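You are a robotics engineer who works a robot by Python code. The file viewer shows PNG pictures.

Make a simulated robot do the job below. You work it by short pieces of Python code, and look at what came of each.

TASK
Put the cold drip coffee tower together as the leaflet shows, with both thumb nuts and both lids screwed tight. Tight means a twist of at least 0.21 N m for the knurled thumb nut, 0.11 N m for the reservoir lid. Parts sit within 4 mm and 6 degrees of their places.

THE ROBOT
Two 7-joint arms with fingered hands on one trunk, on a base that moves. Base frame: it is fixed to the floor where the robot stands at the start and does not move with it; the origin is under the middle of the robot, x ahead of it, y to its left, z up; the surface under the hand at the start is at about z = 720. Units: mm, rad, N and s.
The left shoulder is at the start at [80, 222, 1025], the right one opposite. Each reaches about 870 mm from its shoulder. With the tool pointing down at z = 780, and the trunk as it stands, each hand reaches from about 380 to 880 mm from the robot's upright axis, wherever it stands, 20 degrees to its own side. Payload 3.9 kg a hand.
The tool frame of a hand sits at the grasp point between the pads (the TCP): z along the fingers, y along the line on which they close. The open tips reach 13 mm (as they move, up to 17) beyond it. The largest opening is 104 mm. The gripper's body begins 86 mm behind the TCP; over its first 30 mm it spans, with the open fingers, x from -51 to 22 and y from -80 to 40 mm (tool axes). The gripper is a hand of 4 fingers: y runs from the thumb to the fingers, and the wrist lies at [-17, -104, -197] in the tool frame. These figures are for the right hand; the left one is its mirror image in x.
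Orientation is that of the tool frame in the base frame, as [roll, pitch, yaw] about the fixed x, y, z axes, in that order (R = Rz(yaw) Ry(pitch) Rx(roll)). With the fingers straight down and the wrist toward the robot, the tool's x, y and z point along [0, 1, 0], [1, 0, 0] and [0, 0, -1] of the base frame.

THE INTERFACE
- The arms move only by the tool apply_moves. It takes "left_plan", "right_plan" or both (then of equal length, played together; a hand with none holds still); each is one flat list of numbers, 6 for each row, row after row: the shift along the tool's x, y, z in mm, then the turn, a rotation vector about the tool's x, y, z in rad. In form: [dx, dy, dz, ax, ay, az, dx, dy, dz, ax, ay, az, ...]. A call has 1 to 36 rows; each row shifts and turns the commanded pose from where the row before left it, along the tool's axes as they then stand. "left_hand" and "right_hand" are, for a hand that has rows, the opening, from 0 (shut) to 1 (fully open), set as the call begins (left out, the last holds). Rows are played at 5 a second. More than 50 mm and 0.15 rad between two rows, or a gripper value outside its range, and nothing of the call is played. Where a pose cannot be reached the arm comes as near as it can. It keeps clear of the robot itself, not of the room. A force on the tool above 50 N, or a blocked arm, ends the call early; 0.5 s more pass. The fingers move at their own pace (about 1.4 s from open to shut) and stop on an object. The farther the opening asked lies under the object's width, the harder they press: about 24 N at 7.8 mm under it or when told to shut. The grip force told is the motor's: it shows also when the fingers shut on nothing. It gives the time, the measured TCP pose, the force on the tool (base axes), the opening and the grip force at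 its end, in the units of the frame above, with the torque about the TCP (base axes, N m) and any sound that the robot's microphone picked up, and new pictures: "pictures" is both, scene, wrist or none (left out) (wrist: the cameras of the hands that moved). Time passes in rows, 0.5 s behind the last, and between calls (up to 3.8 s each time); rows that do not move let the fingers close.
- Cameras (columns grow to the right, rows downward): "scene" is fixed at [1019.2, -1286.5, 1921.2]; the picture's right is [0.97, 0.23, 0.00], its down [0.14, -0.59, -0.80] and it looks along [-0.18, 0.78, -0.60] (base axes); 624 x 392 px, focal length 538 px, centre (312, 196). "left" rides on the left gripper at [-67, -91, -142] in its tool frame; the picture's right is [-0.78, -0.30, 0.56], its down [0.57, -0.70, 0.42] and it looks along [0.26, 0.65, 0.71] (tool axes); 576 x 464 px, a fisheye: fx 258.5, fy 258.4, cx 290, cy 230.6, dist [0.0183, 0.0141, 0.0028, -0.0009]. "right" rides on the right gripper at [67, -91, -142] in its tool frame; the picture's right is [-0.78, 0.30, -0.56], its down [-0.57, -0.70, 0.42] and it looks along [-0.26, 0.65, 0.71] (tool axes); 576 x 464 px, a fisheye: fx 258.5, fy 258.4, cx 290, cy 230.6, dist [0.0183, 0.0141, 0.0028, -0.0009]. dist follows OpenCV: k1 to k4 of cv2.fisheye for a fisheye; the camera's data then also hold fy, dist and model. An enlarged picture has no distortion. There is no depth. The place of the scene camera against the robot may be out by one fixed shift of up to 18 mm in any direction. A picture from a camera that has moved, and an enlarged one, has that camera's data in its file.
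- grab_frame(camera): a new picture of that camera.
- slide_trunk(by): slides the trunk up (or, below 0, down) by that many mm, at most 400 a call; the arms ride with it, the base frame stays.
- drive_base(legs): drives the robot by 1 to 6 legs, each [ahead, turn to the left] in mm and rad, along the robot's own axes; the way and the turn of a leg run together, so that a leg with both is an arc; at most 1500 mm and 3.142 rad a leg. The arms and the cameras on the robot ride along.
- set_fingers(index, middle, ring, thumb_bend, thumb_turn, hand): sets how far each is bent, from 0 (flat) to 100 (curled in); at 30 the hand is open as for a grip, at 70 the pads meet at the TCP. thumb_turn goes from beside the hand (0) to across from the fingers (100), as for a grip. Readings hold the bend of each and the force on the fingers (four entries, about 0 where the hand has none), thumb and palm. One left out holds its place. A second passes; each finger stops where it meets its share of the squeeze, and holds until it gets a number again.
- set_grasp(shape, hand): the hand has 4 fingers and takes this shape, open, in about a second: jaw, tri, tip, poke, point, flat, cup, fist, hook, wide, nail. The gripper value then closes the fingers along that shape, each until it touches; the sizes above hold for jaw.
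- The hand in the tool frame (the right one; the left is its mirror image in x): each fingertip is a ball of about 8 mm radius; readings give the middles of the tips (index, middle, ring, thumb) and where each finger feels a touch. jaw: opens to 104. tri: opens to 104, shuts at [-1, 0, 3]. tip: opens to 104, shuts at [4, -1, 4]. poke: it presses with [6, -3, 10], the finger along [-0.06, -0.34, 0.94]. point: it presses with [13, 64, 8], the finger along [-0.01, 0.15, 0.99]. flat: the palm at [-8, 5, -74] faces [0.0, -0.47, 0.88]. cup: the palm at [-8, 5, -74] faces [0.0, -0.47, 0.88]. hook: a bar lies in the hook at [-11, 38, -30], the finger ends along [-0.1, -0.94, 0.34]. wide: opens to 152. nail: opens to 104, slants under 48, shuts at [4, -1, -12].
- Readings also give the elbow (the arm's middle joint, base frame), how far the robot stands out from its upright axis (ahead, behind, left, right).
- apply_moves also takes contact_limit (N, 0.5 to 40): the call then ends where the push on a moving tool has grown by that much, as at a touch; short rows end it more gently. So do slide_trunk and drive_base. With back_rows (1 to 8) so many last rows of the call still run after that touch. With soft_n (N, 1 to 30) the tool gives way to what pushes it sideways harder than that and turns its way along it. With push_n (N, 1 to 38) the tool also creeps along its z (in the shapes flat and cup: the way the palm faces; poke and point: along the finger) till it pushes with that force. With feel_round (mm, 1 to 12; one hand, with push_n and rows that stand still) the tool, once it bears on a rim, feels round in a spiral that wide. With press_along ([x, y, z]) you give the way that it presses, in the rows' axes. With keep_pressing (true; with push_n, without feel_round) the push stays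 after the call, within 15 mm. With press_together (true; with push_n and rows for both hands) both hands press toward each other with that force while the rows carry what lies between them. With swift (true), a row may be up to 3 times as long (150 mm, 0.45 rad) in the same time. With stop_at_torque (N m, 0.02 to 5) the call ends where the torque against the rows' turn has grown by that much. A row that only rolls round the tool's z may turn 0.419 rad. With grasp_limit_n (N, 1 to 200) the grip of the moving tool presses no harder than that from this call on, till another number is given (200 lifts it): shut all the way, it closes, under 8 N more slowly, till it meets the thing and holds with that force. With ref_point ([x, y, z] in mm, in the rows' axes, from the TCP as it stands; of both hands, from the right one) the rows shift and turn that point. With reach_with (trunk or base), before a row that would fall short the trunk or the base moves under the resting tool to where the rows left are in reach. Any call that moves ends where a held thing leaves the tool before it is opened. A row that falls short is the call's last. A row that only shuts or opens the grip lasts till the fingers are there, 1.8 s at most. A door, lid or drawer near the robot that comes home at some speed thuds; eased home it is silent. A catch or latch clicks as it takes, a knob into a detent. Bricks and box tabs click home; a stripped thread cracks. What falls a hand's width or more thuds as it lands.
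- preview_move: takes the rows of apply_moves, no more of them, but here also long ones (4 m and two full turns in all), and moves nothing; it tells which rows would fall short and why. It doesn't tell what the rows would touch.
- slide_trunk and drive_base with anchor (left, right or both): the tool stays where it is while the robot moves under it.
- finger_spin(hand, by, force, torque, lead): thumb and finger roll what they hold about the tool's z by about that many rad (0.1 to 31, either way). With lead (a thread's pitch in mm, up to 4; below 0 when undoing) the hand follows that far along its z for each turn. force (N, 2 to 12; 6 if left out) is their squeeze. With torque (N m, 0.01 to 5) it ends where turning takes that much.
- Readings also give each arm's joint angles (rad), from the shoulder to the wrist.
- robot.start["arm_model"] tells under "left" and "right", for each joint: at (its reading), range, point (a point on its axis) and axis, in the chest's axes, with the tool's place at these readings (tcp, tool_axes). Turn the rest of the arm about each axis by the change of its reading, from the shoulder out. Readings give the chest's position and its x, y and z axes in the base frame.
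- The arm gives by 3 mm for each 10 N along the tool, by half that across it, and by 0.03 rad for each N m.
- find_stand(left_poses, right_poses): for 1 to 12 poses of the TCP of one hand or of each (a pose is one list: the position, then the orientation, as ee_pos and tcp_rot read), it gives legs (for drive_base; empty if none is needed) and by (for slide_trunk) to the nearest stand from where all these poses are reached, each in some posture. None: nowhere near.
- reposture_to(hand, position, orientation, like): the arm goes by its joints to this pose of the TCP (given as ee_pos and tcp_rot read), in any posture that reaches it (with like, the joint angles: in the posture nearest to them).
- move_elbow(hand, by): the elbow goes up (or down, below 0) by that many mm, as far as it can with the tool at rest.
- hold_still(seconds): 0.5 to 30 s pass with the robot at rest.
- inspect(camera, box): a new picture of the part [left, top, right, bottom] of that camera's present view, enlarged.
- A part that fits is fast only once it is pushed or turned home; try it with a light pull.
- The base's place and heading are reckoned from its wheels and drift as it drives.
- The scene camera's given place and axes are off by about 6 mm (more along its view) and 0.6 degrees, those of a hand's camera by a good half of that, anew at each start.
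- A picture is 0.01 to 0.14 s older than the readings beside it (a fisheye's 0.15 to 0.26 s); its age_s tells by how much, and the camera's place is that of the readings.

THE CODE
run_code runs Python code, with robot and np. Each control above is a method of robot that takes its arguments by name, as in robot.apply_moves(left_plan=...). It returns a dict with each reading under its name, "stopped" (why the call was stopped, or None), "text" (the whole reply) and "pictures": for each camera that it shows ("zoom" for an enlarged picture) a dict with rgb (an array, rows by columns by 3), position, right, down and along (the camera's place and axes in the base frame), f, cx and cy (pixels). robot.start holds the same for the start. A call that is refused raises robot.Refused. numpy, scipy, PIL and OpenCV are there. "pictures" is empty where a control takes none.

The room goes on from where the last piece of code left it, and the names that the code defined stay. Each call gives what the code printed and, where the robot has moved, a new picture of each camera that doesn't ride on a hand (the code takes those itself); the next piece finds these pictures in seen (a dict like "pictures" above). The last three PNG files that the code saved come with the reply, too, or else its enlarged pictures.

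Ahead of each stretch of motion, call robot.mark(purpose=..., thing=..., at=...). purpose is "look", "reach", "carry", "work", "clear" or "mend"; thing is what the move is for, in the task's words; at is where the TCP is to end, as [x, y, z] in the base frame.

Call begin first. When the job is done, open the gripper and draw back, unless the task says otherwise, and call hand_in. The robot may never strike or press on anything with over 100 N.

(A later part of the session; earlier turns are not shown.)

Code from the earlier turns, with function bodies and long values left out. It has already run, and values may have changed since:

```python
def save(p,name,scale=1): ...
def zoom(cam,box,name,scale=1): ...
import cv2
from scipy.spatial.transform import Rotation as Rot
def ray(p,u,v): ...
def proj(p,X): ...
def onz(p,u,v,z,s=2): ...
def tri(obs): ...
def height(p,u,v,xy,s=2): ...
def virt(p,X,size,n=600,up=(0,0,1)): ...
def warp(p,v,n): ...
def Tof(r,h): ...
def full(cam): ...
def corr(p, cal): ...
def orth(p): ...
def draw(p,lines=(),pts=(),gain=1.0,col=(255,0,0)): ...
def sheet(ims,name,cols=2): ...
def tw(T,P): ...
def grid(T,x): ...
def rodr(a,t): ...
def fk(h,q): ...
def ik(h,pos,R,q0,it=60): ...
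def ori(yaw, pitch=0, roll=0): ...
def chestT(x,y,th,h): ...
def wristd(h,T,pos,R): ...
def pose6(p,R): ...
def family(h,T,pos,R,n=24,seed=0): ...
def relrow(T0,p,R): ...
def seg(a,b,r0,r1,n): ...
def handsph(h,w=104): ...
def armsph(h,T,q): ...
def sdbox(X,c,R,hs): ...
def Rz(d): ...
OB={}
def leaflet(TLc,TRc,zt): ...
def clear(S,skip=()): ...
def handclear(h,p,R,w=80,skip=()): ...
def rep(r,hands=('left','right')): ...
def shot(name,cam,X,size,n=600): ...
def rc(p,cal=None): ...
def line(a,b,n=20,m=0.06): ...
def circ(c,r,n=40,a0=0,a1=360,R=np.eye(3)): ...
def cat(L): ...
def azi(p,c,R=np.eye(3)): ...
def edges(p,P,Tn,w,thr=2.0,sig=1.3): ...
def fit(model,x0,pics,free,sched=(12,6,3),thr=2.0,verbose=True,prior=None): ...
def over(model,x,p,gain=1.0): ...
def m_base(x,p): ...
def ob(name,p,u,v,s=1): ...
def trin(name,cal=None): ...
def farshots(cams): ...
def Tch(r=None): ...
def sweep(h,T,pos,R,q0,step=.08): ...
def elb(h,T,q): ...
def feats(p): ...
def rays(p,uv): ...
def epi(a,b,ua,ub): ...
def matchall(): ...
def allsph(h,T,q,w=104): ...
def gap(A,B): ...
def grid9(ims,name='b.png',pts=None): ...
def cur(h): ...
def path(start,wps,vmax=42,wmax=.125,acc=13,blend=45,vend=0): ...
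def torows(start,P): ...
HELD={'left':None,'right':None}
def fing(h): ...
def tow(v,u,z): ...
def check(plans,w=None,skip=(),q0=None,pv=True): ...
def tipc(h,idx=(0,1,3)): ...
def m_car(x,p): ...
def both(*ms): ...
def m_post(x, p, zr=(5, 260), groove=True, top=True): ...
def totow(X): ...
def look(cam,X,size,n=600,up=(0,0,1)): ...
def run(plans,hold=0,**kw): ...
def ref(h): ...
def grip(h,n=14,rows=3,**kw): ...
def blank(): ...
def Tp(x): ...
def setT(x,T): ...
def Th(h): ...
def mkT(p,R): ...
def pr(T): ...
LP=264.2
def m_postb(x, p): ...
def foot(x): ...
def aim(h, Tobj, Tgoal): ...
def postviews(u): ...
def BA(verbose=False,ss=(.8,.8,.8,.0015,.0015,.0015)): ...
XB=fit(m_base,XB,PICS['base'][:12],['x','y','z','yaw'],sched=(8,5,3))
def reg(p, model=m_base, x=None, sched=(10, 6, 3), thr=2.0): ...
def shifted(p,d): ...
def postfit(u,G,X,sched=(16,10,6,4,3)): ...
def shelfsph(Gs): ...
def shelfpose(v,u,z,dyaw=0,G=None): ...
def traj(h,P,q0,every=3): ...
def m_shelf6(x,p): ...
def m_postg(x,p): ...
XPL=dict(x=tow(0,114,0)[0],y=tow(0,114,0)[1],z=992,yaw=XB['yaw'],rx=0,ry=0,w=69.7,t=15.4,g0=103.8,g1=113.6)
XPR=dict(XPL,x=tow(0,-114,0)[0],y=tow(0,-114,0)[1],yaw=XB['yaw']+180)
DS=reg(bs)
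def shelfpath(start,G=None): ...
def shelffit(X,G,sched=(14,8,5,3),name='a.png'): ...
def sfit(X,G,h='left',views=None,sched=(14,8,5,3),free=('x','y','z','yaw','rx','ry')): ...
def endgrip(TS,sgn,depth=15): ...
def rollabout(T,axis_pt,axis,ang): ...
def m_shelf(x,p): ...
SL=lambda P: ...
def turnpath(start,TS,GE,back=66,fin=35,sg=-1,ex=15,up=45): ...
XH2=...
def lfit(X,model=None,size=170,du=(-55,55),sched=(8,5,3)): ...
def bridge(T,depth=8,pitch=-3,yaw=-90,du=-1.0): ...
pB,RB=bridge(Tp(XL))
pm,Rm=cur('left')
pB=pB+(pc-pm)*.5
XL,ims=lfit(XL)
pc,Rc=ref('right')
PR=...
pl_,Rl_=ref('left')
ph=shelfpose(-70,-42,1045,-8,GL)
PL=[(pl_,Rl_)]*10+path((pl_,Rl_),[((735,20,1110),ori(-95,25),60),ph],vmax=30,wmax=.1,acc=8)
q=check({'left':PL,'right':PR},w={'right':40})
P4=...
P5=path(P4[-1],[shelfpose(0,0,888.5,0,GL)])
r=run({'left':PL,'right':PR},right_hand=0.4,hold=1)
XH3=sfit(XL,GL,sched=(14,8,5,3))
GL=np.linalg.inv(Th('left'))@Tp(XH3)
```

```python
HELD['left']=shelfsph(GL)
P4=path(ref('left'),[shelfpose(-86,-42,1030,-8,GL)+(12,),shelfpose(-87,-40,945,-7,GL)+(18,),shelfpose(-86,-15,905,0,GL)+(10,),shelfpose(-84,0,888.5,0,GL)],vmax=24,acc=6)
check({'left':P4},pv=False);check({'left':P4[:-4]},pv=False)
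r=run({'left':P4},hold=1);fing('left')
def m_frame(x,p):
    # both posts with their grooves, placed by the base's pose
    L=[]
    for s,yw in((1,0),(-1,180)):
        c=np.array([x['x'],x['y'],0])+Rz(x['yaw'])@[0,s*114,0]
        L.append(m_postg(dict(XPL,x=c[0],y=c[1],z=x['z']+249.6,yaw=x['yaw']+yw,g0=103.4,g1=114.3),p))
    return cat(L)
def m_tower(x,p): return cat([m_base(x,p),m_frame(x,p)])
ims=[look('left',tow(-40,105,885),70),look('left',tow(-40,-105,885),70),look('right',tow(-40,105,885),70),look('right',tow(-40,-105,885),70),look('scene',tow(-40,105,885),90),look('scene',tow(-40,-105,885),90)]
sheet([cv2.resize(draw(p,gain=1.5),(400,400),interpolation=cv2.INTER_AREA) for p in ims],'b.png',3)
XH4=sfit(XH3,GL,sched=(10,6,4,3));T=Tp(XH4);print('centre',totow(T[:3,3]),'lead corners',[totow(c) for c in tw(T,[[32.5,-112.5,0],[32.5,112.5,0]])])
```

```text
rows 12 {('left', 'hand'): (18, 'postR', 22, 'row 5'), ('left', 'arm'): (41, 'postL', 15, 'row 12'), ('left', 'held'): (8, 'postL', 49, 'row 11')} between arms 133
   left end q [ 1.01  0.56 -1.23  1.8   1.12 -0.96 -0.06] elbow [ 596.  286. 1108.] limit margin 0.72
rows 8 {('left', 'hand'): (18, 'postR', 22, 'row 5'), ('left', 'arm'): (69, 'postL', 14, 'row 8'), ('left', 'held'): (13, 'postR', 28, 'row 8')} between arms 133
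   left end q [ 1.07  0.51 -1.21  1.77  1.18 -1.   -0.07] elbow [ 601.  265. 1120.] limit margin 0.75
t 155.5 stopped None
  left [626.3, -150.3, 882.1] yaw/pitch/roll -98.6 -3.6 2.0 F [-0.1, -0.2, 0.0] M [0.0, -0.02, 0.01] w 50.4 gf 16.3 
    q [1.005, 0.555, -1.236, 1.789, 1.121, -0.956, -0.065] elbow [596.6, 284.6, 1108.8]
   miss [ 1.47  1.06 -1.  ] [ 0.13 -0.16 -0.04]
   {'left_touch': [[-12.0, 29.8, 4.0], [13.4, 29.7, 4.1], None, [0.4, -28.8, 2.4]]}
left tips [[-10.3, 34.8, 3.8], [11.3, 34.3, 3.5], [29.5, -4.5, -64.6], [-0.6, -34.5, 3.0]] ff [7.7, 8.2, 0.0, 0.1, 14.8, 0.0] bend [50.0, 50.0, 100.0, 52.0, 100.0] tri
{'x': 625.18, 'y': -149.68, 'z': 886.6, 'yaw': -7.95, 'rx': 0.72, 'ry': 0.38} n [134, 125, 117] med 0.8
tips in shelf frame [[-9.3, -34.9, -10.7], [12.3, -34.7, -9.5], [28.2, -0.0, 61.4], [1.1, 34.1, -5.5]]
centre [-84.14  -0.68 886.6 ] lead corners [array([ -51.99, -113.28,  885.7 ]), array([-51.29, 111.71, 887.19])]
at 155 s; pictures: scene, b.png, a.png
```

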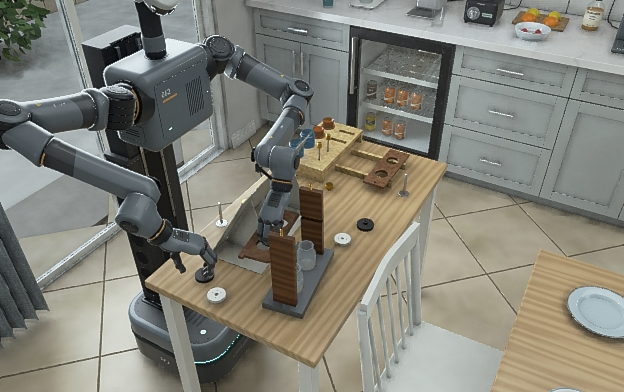

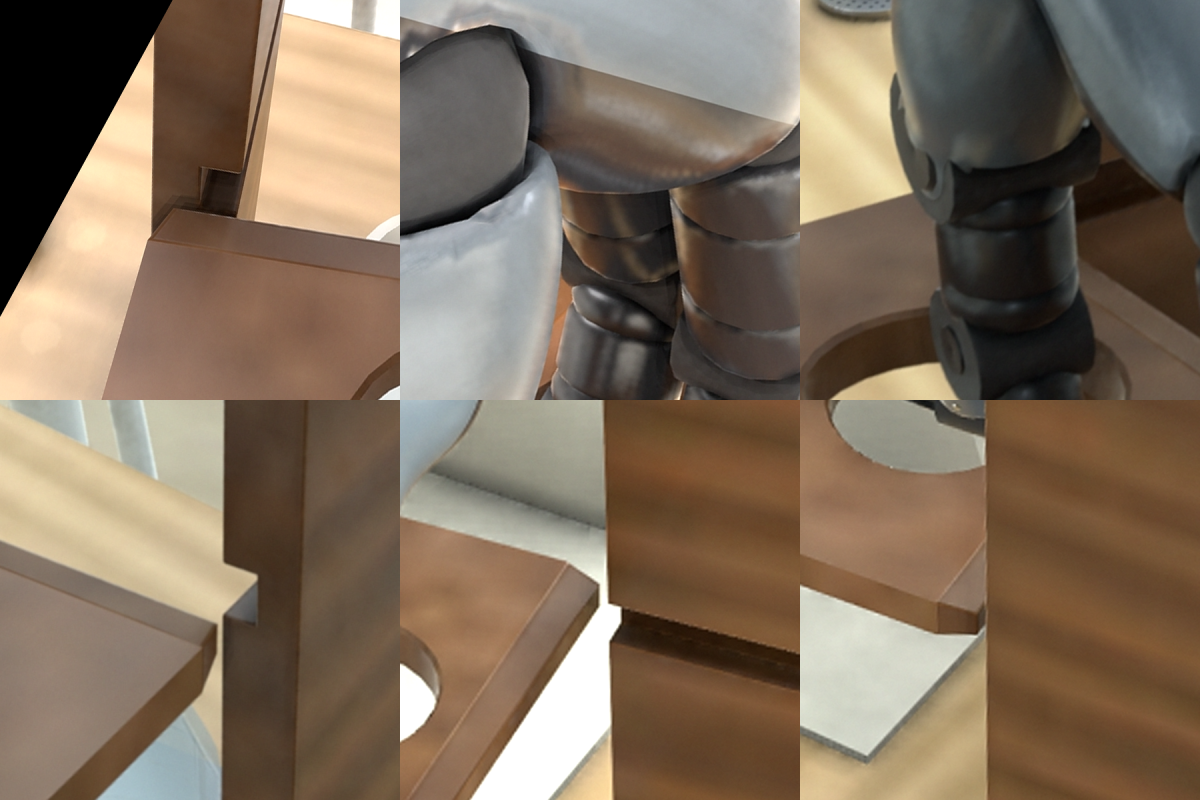

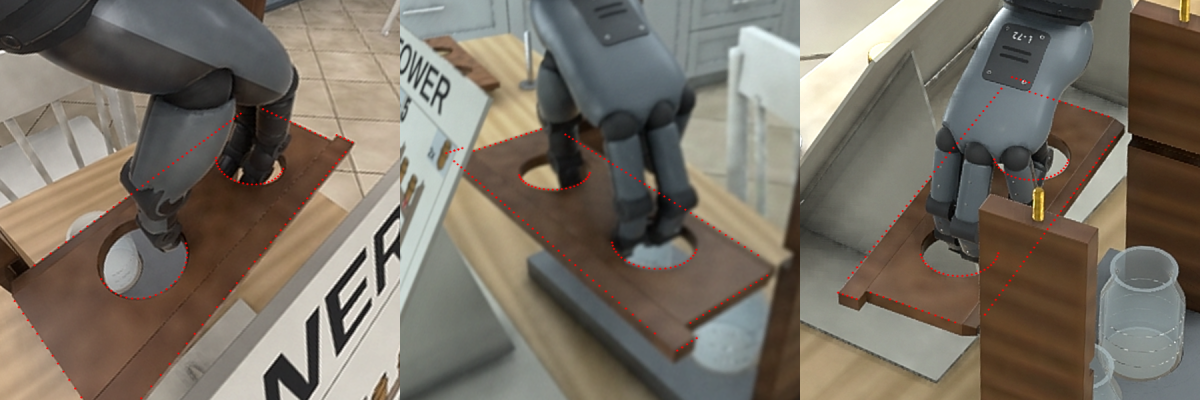

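```python
s=2/3
def regpt(p,u,v,X,s=2/3):
    o,d=ray(p,(u+.5)/s-.5,(v+.5)/s-.5);w=np.array(X)-o;return shifted(p,w-d*(w@d))
gL=tow(-34.9,106.3,888.9);gR=tow(-34.9,-106.3,888.9)
a=regpt(ims[0],243,171,gL);b=regpt(ims[4],209,203,gL);c=regpt(ims[3],224,163,gR);d=shifted(ims[5],DS)
print('shifts',a['P0']-ims[0]['P0'],b['P0']-ims[4]['P0'],c['P0']-ims[3]['P0'])
print('groove L back',totow(onz(a,201,167,888.9,s)),'bottom',height(b,210,243,gL,s)[2])
print('groove R back',totow(onz(c,258,174,888.9,s)),'bottom',height(c,223,217,gR,s)[2])
for n,o in dict(Llead=[(a,174,209,s),(b,198,186,s)],Ltaper=[(a,150,240,s),(b,167,162,s)],Rlead=[(c,217,224,s),(d,179,211,s)],Rtaper=[(c,201,246,s),(d,138,202,s)],RtaperB=[(c,201,291,s),(d,138,233,s)]).items():
    X,e=tri(o);print(n,totow(X),e)
blank()
```

```text
shifts [0.95 8.   0.76] [2.43 2.81 2.6 ] [-0.78  0.21 -0.88]
groove L back [-35.37 113.69 888.9 ] bottom 877.3080488881255
groove R back [ -34.6  -113.03  888.9 ] bottom 877.0126358946222
Llead [-41.87 117.12 883.89] [0.3, 0.3]
Ltaper [-50.71 119.54 886.1 ] [0.0, 0.0]
Rlead [ -42.89 -109.36  882.46] [0.6, 0.6]
Rtaper [ -51.76 -111.85  884.08] [0.1, 0.1]
RtaperB [ -51.84 -111.88  874.34] [0.2, 0.2]
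at 155 s; pictures: n.png
```

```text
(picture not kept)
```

```python
br=look('right',tow(-20,0,742),260);dr=reg(br);print('right reg',dr)
pv=[look('left',tow(0,114,900),170),shifted(look('right',tow(0,114,950),150),dr),shifted(look('scene',tow(0,114,935),170),DS),shifted(look('scene',tow(0,114,800),170),DS),
shifted(look('right',tow(0,-114,880),260),dr),shifted(look('scene',tow(0,-114,880),260),DS)]
XPL.update(z=992.3,g0=103.4,g1=114.3);XPR.update(z=992.3,g0=103.4,g1=114.3)
sheet([cv2.resize(over(m_postg,XPL if i<4 else XPR,p,1.4),(400,400),interpolation=cv2.INTER_AREA) for i,p in enumerate(pv)],'b.png',3)
```

```text
right reg [-0.26  0.5   0.  ]
at 155 s; pictures: b.png
```

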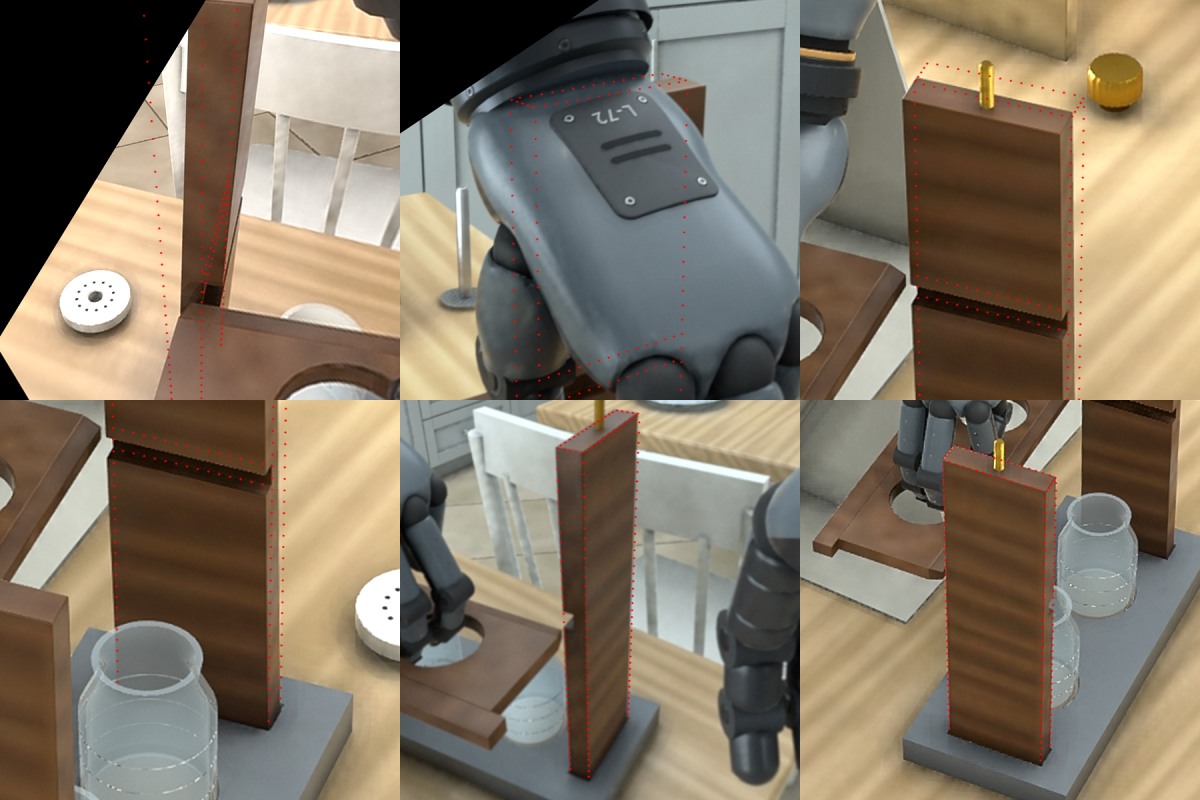

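```python
ft=tow(0,114,728);a0=np.radians(3.0);Rl=Rot.from_rotvec(Rz(XB['yaw'])@[a0,0,0]).as_matrix()
y=setT(XPL,mkT(ft+Rl@[0,0,LP],Rl@Rz(XB['yaw'])))
y=fit(m_postg,y,[pv[0],pv[2],pv[3]],['x','y','z','rx','ry'],sched=(10,6,4,3),thr=1.2)
T=Tp(y);print('top',totow(T[:3,3]),'foot',totow(tw(T,[0,0,-LP])[0]),'groove corner',totow(tw(T,[-34.9,-7.7,-103.4])[0]))
gLc=tw(T,[-34.9,-7.7,-103.4])[0]
a=regpt(ims[0],243,171,gLc);b=regpt(ims[4],209,203,gLc);print(a['P0']-ims[0]['P0'],b['P0']-ims[4]['P0'])
print('groove L back',totow(onz(a,201,167,gLc[2],s)))
for n,o in dict(Llead=[(a,174,209,s),(b,198,186,s)],Ltaper=[(a,150,240,s),(b,167,162,s)]).items():
    X,e=tri(o);print(n,totow(X),e)
sheet([cv2.resize(over(m_postg,y,p,1.4),(400,400),interpolation=cv2.INTER_AREA) for p in(pv[0],pv[2],pv[3])],'b.png',3)
```

```text
{'x': 721.99, 'y': -60.06, 'z': 993.31, 'rx': 4.59, 'ry': -0.85} n [94, 143, 111] med 0.38
top [ -0.34 101.21 993.31] foot [  0.24 113.53 729.4 ] groove corner [-35.01  98.34 889.59]
[0.59 0.12 0.51] [ 0.03 -0.45 -0.55]
groove L back [-35.48 105.69 889.59]
Llead [-41.94 109.08 884.62] [0.3, 0.3]
Ltaper [-50.74 111.49 886.84] [0.0, 0.0]
at 155 s; pictures: b.png
```

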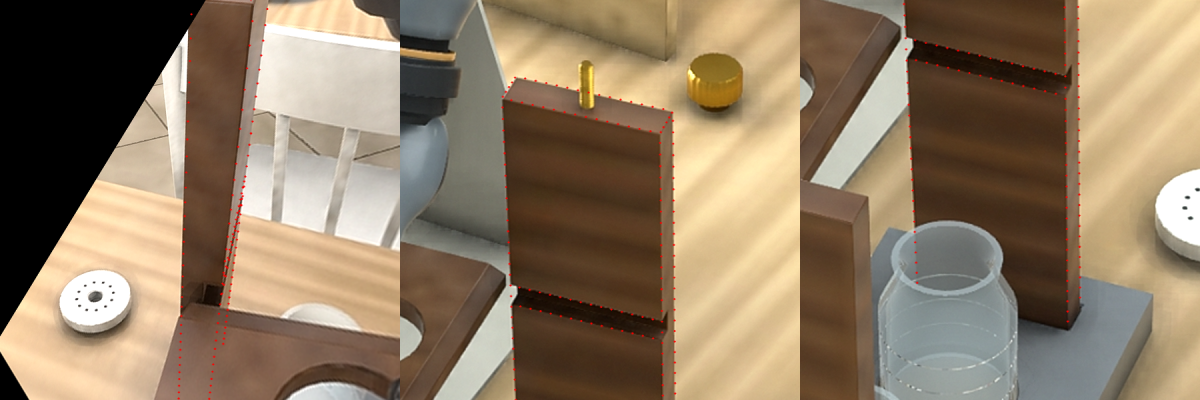

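```python
GL=np.linalg.inv(Th('left'))@Tp(XH4)
pc,Rc=ref('left');pm,Rm=cur('left');dm=(pc-pm)*.6
def sp(v,u,z=888.8,dy=0):
    p,R=shelfpose(v,u,z,dy,GL);return (p+dm,R)
robot.mark(purpose='work',thing='shelf',at=[float(x) for x in sp(0,0)[0]])
PL=path((pc,Rc),[sp(-83,-8.5,dy=-1)+(2,),sp(-71,-9,dy=-4.3)+(1.5,),sp(-71,-1.5,dy=-4.3)],vmax=3.2,wmax=.012,acc=2)
print(len(PL))
r=run({'left':PL},contact_limit=5,hold=1);fing('left')
def ends():
    ims=[look('left',tow(-30,105,885),70),look('right',tow(-30,-105,885),70),look('scene',tow(-30,105,885),90)]
    pv=[look('left',tow(0,114,900),170),shifted(look('scene',tow(0,114,935),170),DS),shifted(look('right',tow(0,-114,880),260),dr)]
    sheet([cv2.resize(draw(p,gain=1.5),(400,400),interpolation=cv2.INTER_AREA) for p in ims]+[cv2.resize(over(m_postg,XPL if i<2 else XPR,p,1.4),(400,400),interpolation=cv2.INTER_AREA) for i,p in enumerate(pv)],'b.png',3)
    return ims,pv
XH5=sfit(XH4,GL,sched=(10,6,4,3));T=Tp(XH5);print('centre',totow(T[:3,3]),'lead corners',[totow(c) for c in tw(T,[[32.5,-112,0],[32.5,112,0]])])
ims,pv=ends()
```

```text
11
t 158.1 stopped None
  left [639.5, -154.8, 883.9] yaw/pitch/roll -102.3 -3.6 2.6 F [1.0, 0.5, -0.3] M [-0.01, -0.01, -0.03] w 50.4 gf 16.3 
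    q [1.031, 0.543, -1.22, 1.73, 1.208, -0.956, -0.197] elbow [599.6, 278.3, 1116.2]
   miss [ 1.21 -1.17 -1.01] [ 0.23 -0.41  0.4 ]
   {'left_touch': [[-12.3, 29.2, 4.4], [13.7, 30.2, 3.6], None, [0.0, -29.8, 1.9]]}
left tips [[-10.3, 34.8, 3.8], [11.3, 34.3, 3.5], [29.5, -4.5, -64.6], [-0.6, -34.5, 3.0]] ff [7.6, 8.3, 0.1, 0.0, 14.9, 0.0] bend [50.0, 50.0, 100.0, 52.0, 100.0] tri
{'x': 640.42, 'y': -152.34, 'z': 888.51, 'yaw': -11.7, 'rx': 0.4, 'ry': -1.24} n [131, 144, 115] med 0.74
tips in shelf frame [[-11.0, -37.0, -10.7], [10.6, -36.8, -9.6], [26.8, -2.1, 61.1], [-0.6, 32.0, -5.7]]
centre [-68.67  -1.26 888.51] lead corners [array([ -43.91, -115.22,  888.15]), array([-28.6 , 108.25, 889.6 ])]
at 158 s; pictures: scene, a.png, b.png
```

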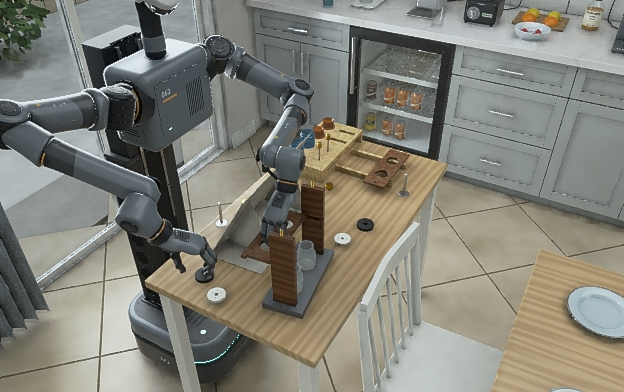

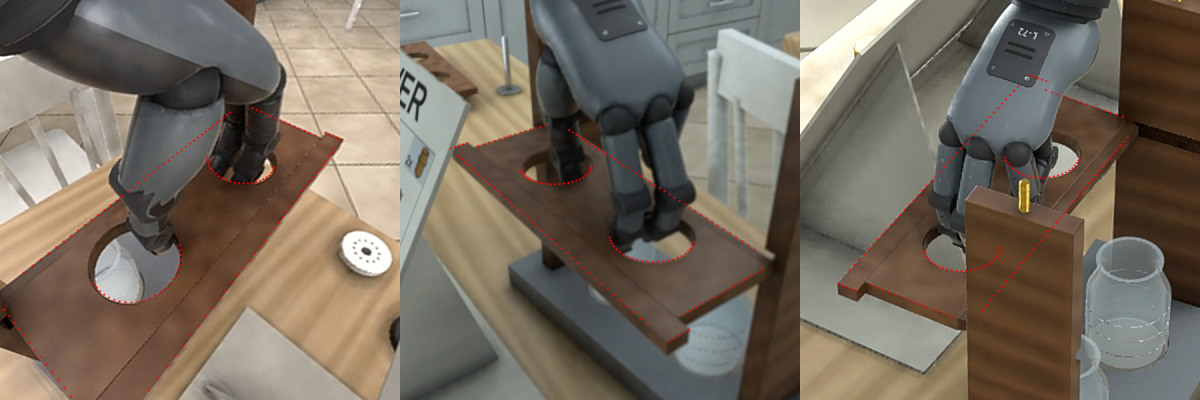

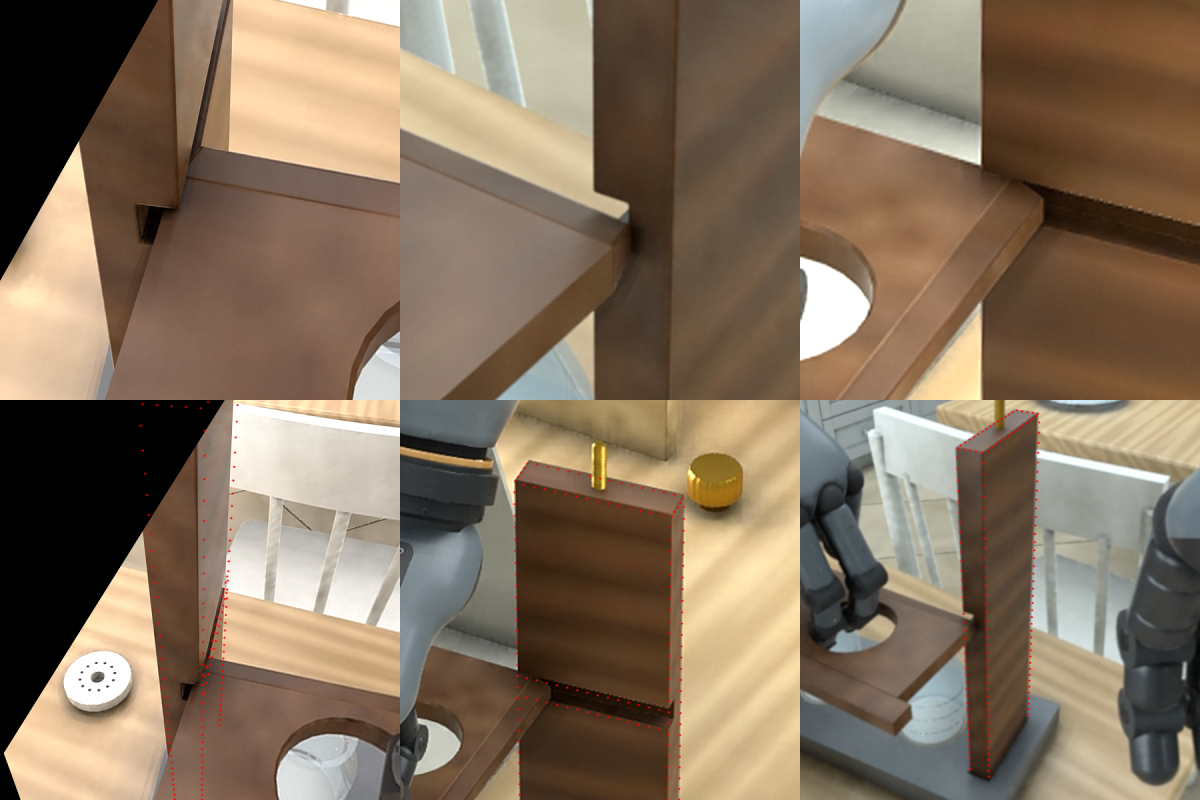

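```python
GL=np.linalg.inv(Th('left'))@Tp(XH5)
pc,Rc=ref('left');pm,Rm=cur('left');dm=(pc-pm)*.6;dR=Rot.from_rotvec(Rot.from_matrix(Rc@Rm.T).as_rotvec()*.7).as_matrix()
def sp(v,u,z=889.0,dy=0):
    p,R=shelfpose(v,u,z,dy,GL);return (p+dm,dR@R)
PL=path((pc,Rc),[sp(-68.7,1.5,dy=-3.9)+(1,),sp(-60,0.5,dy=0)+(2,),sp(-42,0.3)],vmax=3.6,wmax=.012,acc=2)
print(len(PL))
r=run({'left':PL},contact_limit=5,hold=1);fing('left')
XH5=sfit(XH5,GL,sched=(10,6,4,3));T=Tp(XH5);print('centre',totow(T[:3,3]),'lead corners',[totow(c) for c in tw(T,[[32.5,-112,0],[32.5,112,0]])])
ims,pv=ends()
```

```text
13
t 161.1 stopped None
  left [667.7, -156.0, 884.3] yaw/pitch/roll -98.5 -3.1 1.5 F [-0.3, -0.4, 0.3] M [-0.04, 0.0, -0.01] w 50.4 gf 15.6 
    q [1.038, 0.525, -1.194, 1.644, 1.237, -0.948, -0.208] elbow [599.3, 274.3, 1112.8]
   miss [ 2.17  0.24 -0.72] [0.14 0.11 0.18]
   {'left_touch': [[-12.2, 28.9, 4.1], [13.8, 29.9, 3.7], None, [0.4, -28.5, 2.1]]}
left tips [[-10.3, 34.8, 3.8], [11.3, 34.3, 3.5], [29.5, -4.5, -64.6], [-0.6, -34.5, 3.0]] ff [8.0, 8.5, 0.1, 0.0, 15.0, 0.1] bend [50.0, 50.0, 100.0, 53.0, 100.0] tri
{'x': 666.13, 'y': -154.85, 'z': 888.97, 'yaw': -8.24, 'rx': -0.27, 'ry': -0.13} n [134, 141, 100] med 0.6
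tips in shelf frame [[-8.7, -35.4, -10.7], [12.9, -35.0, -9.8], [29.6, -0.3, 60.8], [1.4, 33.7, -5.7]]
centre [-42.87  -0.27 888.97] lead corners [array([ -11.28, -112.53,  889.3 ]), array([ -9.46, 111.46, 888.75])]
at 161 s; pictures: scene, a.png, b.png
```

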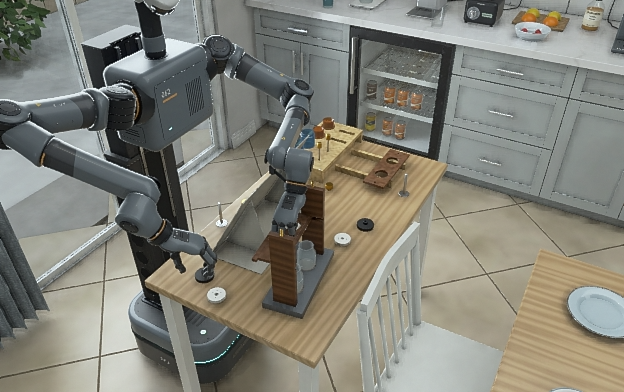

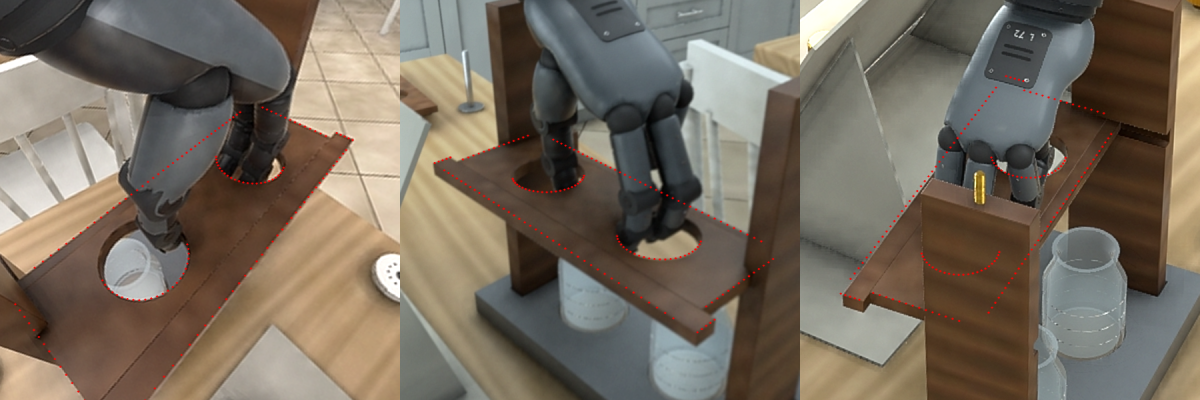

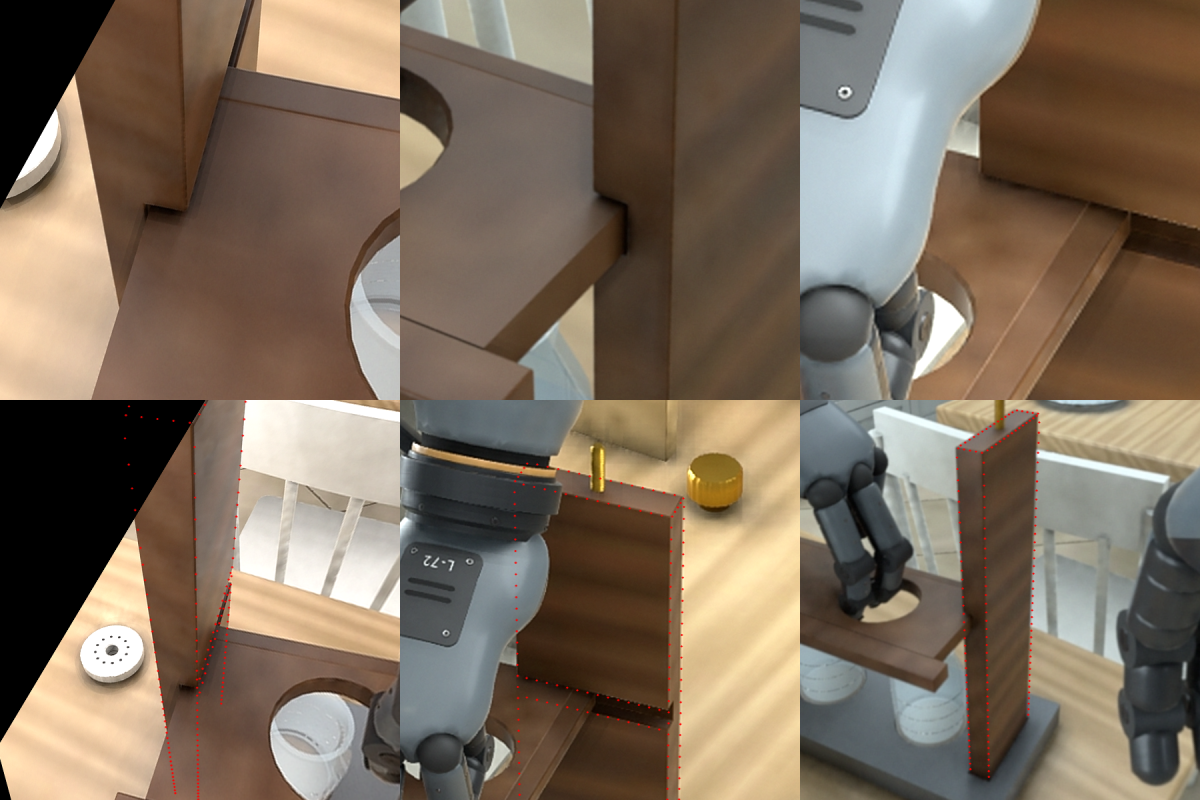

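```python
GL=np.linalg.inv(Th('left'))@Tp(XH5)
pc,Rc=ref('left');d=Rz(XB['yaw'])@np.array([44.0,0.2,-0.4])
PL=path((pc,Rc),[(pc+d,Rz(0.3)@Rc)],vmax=5,acc=1.5)
r=run({'left':PL},contact_limit=3.5);fing('left')
XH5=sfit(XH5,GL,sched=(10,6,4,3));T=Tp(XH5);print('centre',totow(T[:3,3]),'lip',[totow(c) for c in tw(T,[[-35.8,-118,0],[-35.8,118,0]])])
ims,pv=ends()
```

```text
t 164.0 stopped None
  left [708.7, -162.2, 884.8] yaw/pitch/roll -98.5 -3.1 1.7 F [-1.3, 0.5, -0.2] M [-0.02, -0.01, 0.04] w 50.4 gf 16.1 
    q [1.08, 0.469, -1.159, 1.464, 1.332, -0.956, -0.349] elbow [601.4, 254.9, 1123.4]
   miss [-0.45 -0.21  0.18] [ 0.06 -0.06 -0.12]
   {'left_touch': [[-11.7, 28.8, 3.5], [13.9, 30.5, 3.6], None, [0.2, -29.4, 2.4]]}
left tips [[-10.3, 34.8, 3.8], [11.3, 34.3, 3.5], [29.5, -4.5, -64.6], [-0.6, -34.5, 3.0]] ff [8.0, 8.9, 0.1, 0.0, 15.3, 0.0] bend [50.0, 50.0, 100.0, 53.0, 100.0] tri
{'x': 709.19, 'y': -160.98, 'z': 889.25, 'yaw': -8.13, 'rx': -0.3, 'ry': 0.18} n [127, 140, 106] med 0.79
tips in shelf frame [[-10.7, -35.7, -10.5], [10.9, -35.4, -9.5], [27.2, -0.7, 61.2], [-0.6, 33.4, -5.5]]
centre [  0.63  -0.52 889.25] lip [array([ -35.9 , -118.3 ,  889.68]), array([-34.45, 117.7 , 888.92])]
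at 164 s; pictures: scene, a.png, b.png
```

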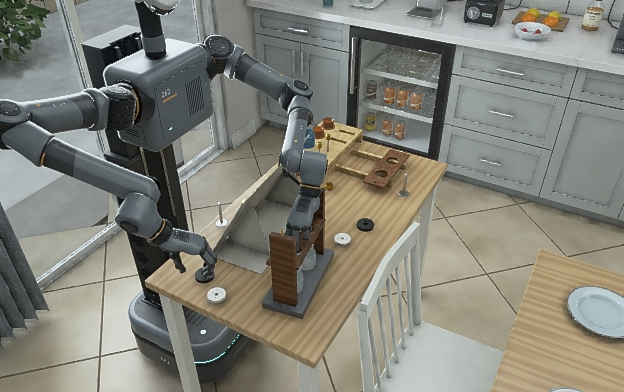

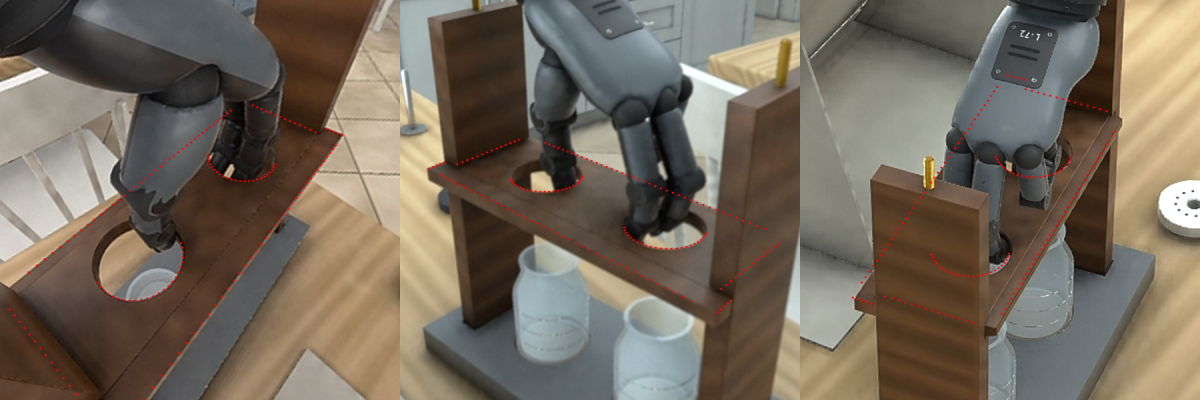

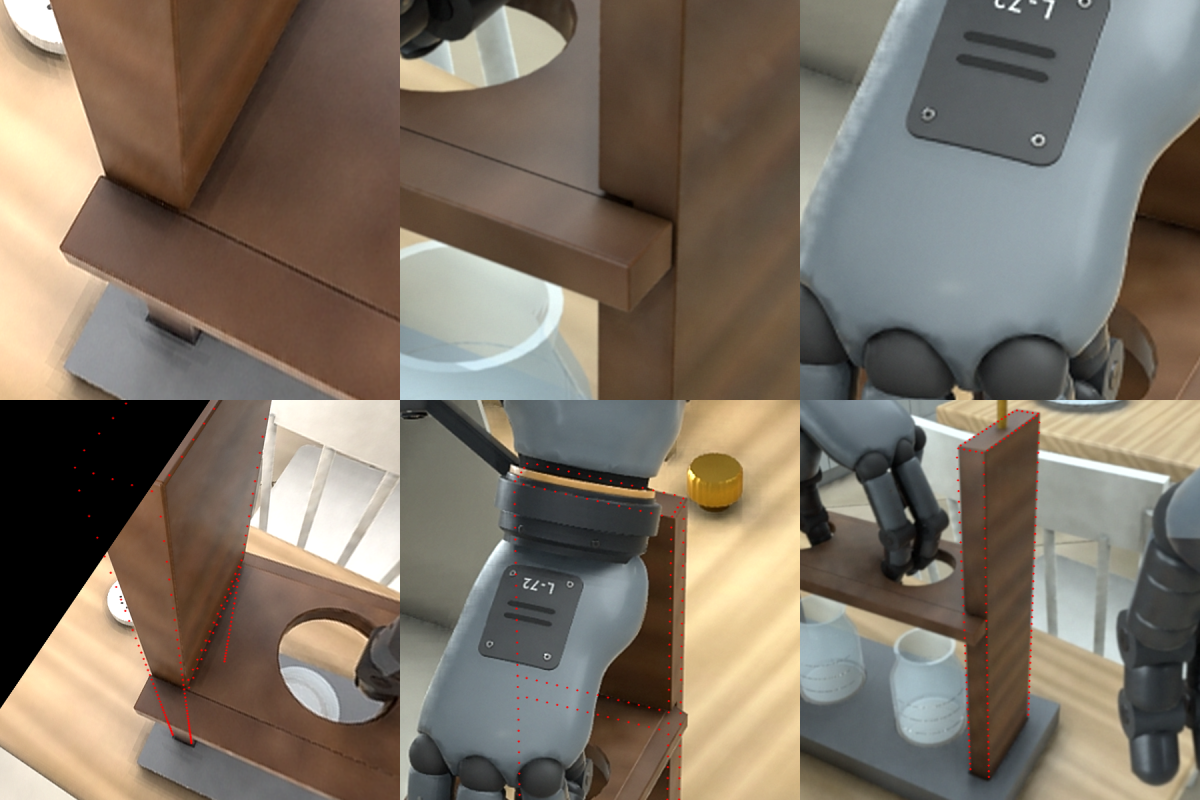

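```python
import inspect as _i
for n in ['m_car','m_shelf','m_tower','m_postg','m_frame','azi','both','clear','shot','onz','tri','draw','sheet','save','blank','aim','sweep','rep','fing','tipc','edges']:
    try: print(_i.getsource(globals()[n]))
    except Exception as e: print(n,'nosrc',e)
for k,v in OB.items(): print(k,v)
print(XB,XPL,XPR,XH5)
a=full('scene');b=full('left');c=full('right')
from PIL import Image
Image.fromarray(a['rgb']).resize((1248,784),Image.LANCZOS).save('s.png');sheet([b['rgb'],c['rgb']],'h.png')
```

```text
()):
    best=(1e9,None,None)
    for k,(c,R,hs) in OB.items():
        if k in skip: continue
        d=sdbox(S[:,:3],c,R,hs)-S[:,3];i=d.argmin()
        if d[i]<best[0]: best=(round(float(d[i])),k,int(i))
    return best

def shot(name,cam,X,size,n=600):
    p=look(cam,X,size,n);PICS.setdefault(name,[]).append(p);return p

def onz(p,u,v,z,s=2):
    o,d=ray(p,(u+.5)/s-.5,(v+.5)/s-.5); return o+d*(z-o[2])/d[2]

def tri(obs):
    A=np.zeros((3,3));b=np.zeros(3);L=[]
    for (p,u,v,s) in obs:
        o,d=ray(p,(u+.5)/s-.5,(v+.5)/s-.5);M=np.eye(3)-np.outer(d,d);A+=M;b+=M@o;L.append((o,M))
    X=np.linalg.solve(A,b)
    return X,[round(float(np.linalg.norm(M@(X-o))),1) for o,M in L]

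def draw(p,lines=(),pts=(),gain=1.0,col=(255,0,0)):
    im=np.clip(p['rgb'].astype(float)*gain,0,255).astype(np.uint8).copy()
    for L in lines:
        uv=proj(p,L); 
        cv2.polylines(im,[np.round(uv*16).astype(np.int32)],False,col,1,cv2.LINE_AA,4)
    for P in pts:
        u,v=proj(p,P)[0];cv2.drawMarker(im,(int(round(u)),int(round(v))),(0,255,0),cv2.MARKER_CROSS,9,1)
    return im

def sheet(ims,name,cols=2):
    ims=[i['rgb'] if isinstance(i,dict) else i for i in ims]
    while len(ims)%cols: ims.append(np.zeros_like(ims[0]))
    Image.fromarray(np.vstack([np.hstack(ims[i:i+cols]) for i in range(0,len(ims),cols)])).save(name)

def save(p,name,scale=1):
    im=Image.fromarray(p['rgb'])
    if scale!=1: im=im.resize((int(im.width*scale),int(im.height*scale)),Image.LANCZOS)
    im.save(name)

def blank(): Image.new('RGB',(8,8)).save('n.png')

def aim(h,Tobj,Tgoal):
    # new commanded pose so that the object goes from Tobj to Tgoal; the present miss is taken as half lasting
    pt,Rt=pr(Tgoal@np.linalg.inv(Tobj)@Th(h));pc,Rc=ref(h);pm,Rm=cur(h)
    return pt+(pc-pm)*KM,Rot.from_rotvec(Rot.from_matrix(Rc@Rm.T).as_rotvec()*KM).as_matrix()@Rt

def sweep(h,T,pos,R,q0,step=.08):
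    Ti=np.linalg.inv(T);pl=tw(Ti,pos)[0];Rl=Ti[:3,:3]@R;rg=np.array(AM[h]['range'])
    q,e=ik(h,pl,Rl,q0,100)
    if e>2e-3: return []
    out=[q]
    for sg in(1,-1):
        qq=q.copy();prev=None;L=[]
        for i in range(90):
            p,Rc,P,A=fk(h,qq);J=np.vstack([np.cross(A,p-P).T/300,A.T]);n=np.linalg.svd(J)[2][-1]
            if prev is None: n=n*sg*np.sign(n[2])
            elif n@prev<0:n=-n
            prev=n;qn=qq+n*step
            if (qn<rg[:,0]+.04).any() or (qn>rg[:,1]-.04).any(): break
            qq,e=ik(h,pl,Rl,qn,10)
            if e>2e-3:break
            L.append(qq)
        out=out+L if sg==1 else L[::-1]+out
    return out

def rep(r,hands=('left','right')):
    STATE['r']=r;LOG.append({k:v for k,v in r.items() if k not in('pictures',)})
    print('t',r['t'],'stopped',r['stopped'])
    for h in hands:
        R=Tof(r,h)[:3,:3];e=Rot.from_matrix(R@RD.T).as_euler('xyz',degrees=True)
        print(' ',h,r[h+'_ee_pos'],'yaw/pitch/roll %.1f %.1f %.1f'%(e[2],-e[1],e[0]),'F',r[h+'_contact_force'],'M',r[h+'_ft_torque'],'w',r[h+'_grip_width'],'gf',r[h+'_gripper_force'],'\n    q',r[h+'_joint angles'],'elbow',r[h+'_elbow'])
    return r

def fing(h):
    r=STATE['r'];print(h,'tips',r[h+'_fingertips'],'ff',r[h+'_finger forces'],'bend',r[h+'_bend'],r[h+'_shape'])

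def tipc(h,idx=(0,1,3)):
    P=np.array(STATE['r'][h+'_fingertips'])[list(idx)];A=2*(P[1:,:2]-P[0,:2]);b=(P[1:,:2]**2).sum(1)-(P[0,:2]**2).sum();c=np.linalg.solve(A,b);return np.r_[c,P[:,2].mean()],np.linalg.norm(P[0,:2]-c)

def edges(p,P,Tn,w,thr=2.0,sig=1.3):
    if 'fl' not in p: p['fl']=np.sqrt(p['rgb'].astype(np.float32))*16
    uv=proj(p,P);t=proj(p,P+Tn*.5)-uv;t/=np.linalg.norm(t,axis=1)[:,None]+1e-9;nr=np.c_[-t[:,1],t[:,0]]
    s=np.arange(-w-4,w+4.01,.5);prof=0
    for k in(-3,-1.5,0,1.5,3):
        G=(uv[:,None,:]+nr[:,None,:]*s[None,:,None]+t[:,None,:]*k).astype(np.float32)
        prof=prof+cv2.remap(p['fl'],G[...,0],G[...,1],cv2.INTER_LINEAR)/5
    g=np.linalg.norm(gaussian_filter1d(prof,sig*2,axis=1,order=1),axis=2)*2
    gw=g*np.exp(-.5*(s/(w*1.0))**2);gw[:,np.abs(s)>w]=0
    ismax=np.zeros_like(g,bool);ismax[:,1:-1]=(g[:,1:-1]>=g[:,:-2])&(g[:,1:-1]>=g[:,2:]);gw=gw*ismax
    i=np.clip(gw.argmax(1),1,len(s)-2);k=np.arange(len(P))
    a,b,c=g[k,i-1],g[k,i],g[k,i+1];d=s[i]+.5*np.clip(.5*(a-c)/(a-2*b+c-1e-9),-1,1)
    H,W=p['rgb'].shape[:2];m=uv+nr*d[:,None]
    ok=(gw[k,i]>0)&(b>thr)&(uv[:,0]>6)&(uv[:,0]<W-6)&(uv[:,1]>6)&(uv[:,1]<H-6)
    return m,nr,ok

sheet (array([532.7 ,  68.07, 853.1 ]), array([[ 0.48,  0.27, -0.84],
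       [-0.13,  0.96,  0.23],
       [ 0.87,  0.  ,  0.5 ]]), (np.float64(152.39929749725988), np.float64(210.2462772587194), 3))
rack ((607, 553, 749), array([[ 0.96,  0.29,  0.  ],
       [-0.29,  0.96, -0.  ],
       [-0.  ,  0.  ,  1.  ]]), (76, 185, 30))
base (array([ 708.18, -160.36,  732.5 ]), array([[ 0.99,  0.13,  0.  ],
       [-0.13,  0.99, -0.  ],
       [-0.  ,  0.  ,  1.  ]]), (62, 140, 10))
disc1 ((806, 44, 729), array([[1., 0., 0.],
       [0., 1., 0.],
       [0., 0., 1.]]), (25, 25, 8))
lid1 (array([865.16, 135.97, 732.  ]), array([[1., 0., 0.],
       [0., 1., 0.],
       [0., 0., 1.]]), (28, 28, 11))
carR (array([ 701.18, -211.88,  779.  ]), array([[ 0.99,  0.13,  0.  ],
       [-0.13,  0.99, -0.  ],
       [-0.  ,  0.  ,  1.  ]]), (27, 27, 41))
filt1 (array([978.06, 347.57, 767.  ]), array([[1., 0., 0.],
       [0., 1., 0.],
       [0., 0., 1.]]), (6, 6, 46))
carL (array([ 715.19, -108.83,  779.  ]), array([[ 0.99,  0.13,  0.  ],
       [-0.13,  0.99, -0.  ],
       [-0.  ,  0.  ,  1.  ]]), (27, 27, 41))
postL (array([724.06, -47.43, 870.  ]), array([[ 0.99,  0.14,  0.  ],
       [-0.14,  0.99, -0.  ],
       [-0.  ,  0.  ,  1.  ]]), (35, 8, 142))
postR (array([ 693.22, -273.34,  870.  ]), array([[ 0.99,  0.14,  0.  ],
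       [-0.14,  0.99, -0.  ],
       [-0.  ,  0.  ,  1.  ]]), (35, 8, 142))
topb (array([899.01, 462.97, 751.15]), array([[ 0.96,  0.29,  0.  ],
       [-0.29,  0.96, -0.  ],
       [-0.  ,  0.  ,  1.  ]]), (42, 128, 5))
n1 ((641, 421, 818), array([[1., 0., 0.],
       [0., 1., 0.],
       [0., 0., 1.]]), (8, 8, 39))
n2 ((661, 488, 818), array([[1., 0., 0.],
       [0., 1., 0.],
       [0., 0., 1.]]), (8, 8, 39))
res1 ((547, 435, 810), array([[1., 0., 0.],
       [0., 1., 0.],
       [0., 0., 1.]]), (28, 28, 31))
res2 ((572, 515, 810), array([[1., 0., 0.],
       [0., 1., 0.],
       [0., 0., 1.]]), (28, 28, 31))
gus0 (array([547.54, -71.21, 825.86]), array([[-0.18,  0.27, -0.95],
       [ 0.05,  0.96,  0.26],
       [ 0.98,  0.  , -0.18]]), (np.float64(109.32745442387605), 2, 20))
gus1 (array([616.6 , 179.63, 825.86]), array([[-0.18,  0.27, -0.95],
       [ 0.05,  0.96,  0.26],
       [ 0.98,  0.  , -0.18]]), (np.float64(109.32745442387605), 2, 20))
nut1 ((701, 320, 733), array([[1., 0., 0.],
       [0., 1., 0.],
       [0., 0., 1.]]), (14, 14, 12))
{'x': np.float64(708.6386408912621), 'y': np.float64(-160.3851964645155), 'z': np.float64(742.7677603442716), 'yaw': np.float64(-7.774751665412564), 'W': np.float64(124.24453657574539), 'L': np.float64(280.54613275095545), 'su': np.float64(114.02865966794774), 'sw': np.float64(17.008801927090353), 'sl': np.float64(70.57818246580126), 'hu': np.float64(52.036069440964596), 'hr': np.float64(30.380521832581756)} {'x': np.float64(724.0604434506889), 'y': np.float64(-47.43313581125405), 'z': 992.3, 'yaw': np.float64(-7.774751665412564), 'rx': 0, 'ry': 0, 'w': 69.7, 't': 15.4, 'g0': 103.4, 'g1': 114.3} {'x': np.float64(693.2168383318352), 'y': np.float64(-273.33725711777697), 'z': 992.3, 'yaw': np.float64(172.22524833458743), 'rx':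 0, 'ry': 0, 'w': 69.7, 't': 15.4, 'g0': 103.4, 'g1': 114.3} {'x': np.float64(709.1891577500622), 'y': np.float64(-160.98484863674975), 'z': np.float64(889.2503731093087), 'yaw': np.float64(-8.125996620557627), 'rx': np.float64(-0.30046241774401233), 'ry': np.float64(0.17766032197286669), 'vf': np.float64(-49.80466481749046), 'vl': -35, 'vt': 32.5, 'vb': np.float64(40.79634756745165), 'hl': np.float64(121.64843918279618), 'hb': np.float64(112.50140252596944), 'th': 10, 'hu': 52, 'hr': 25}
at 164 s; pictures: s.png, h.png
```

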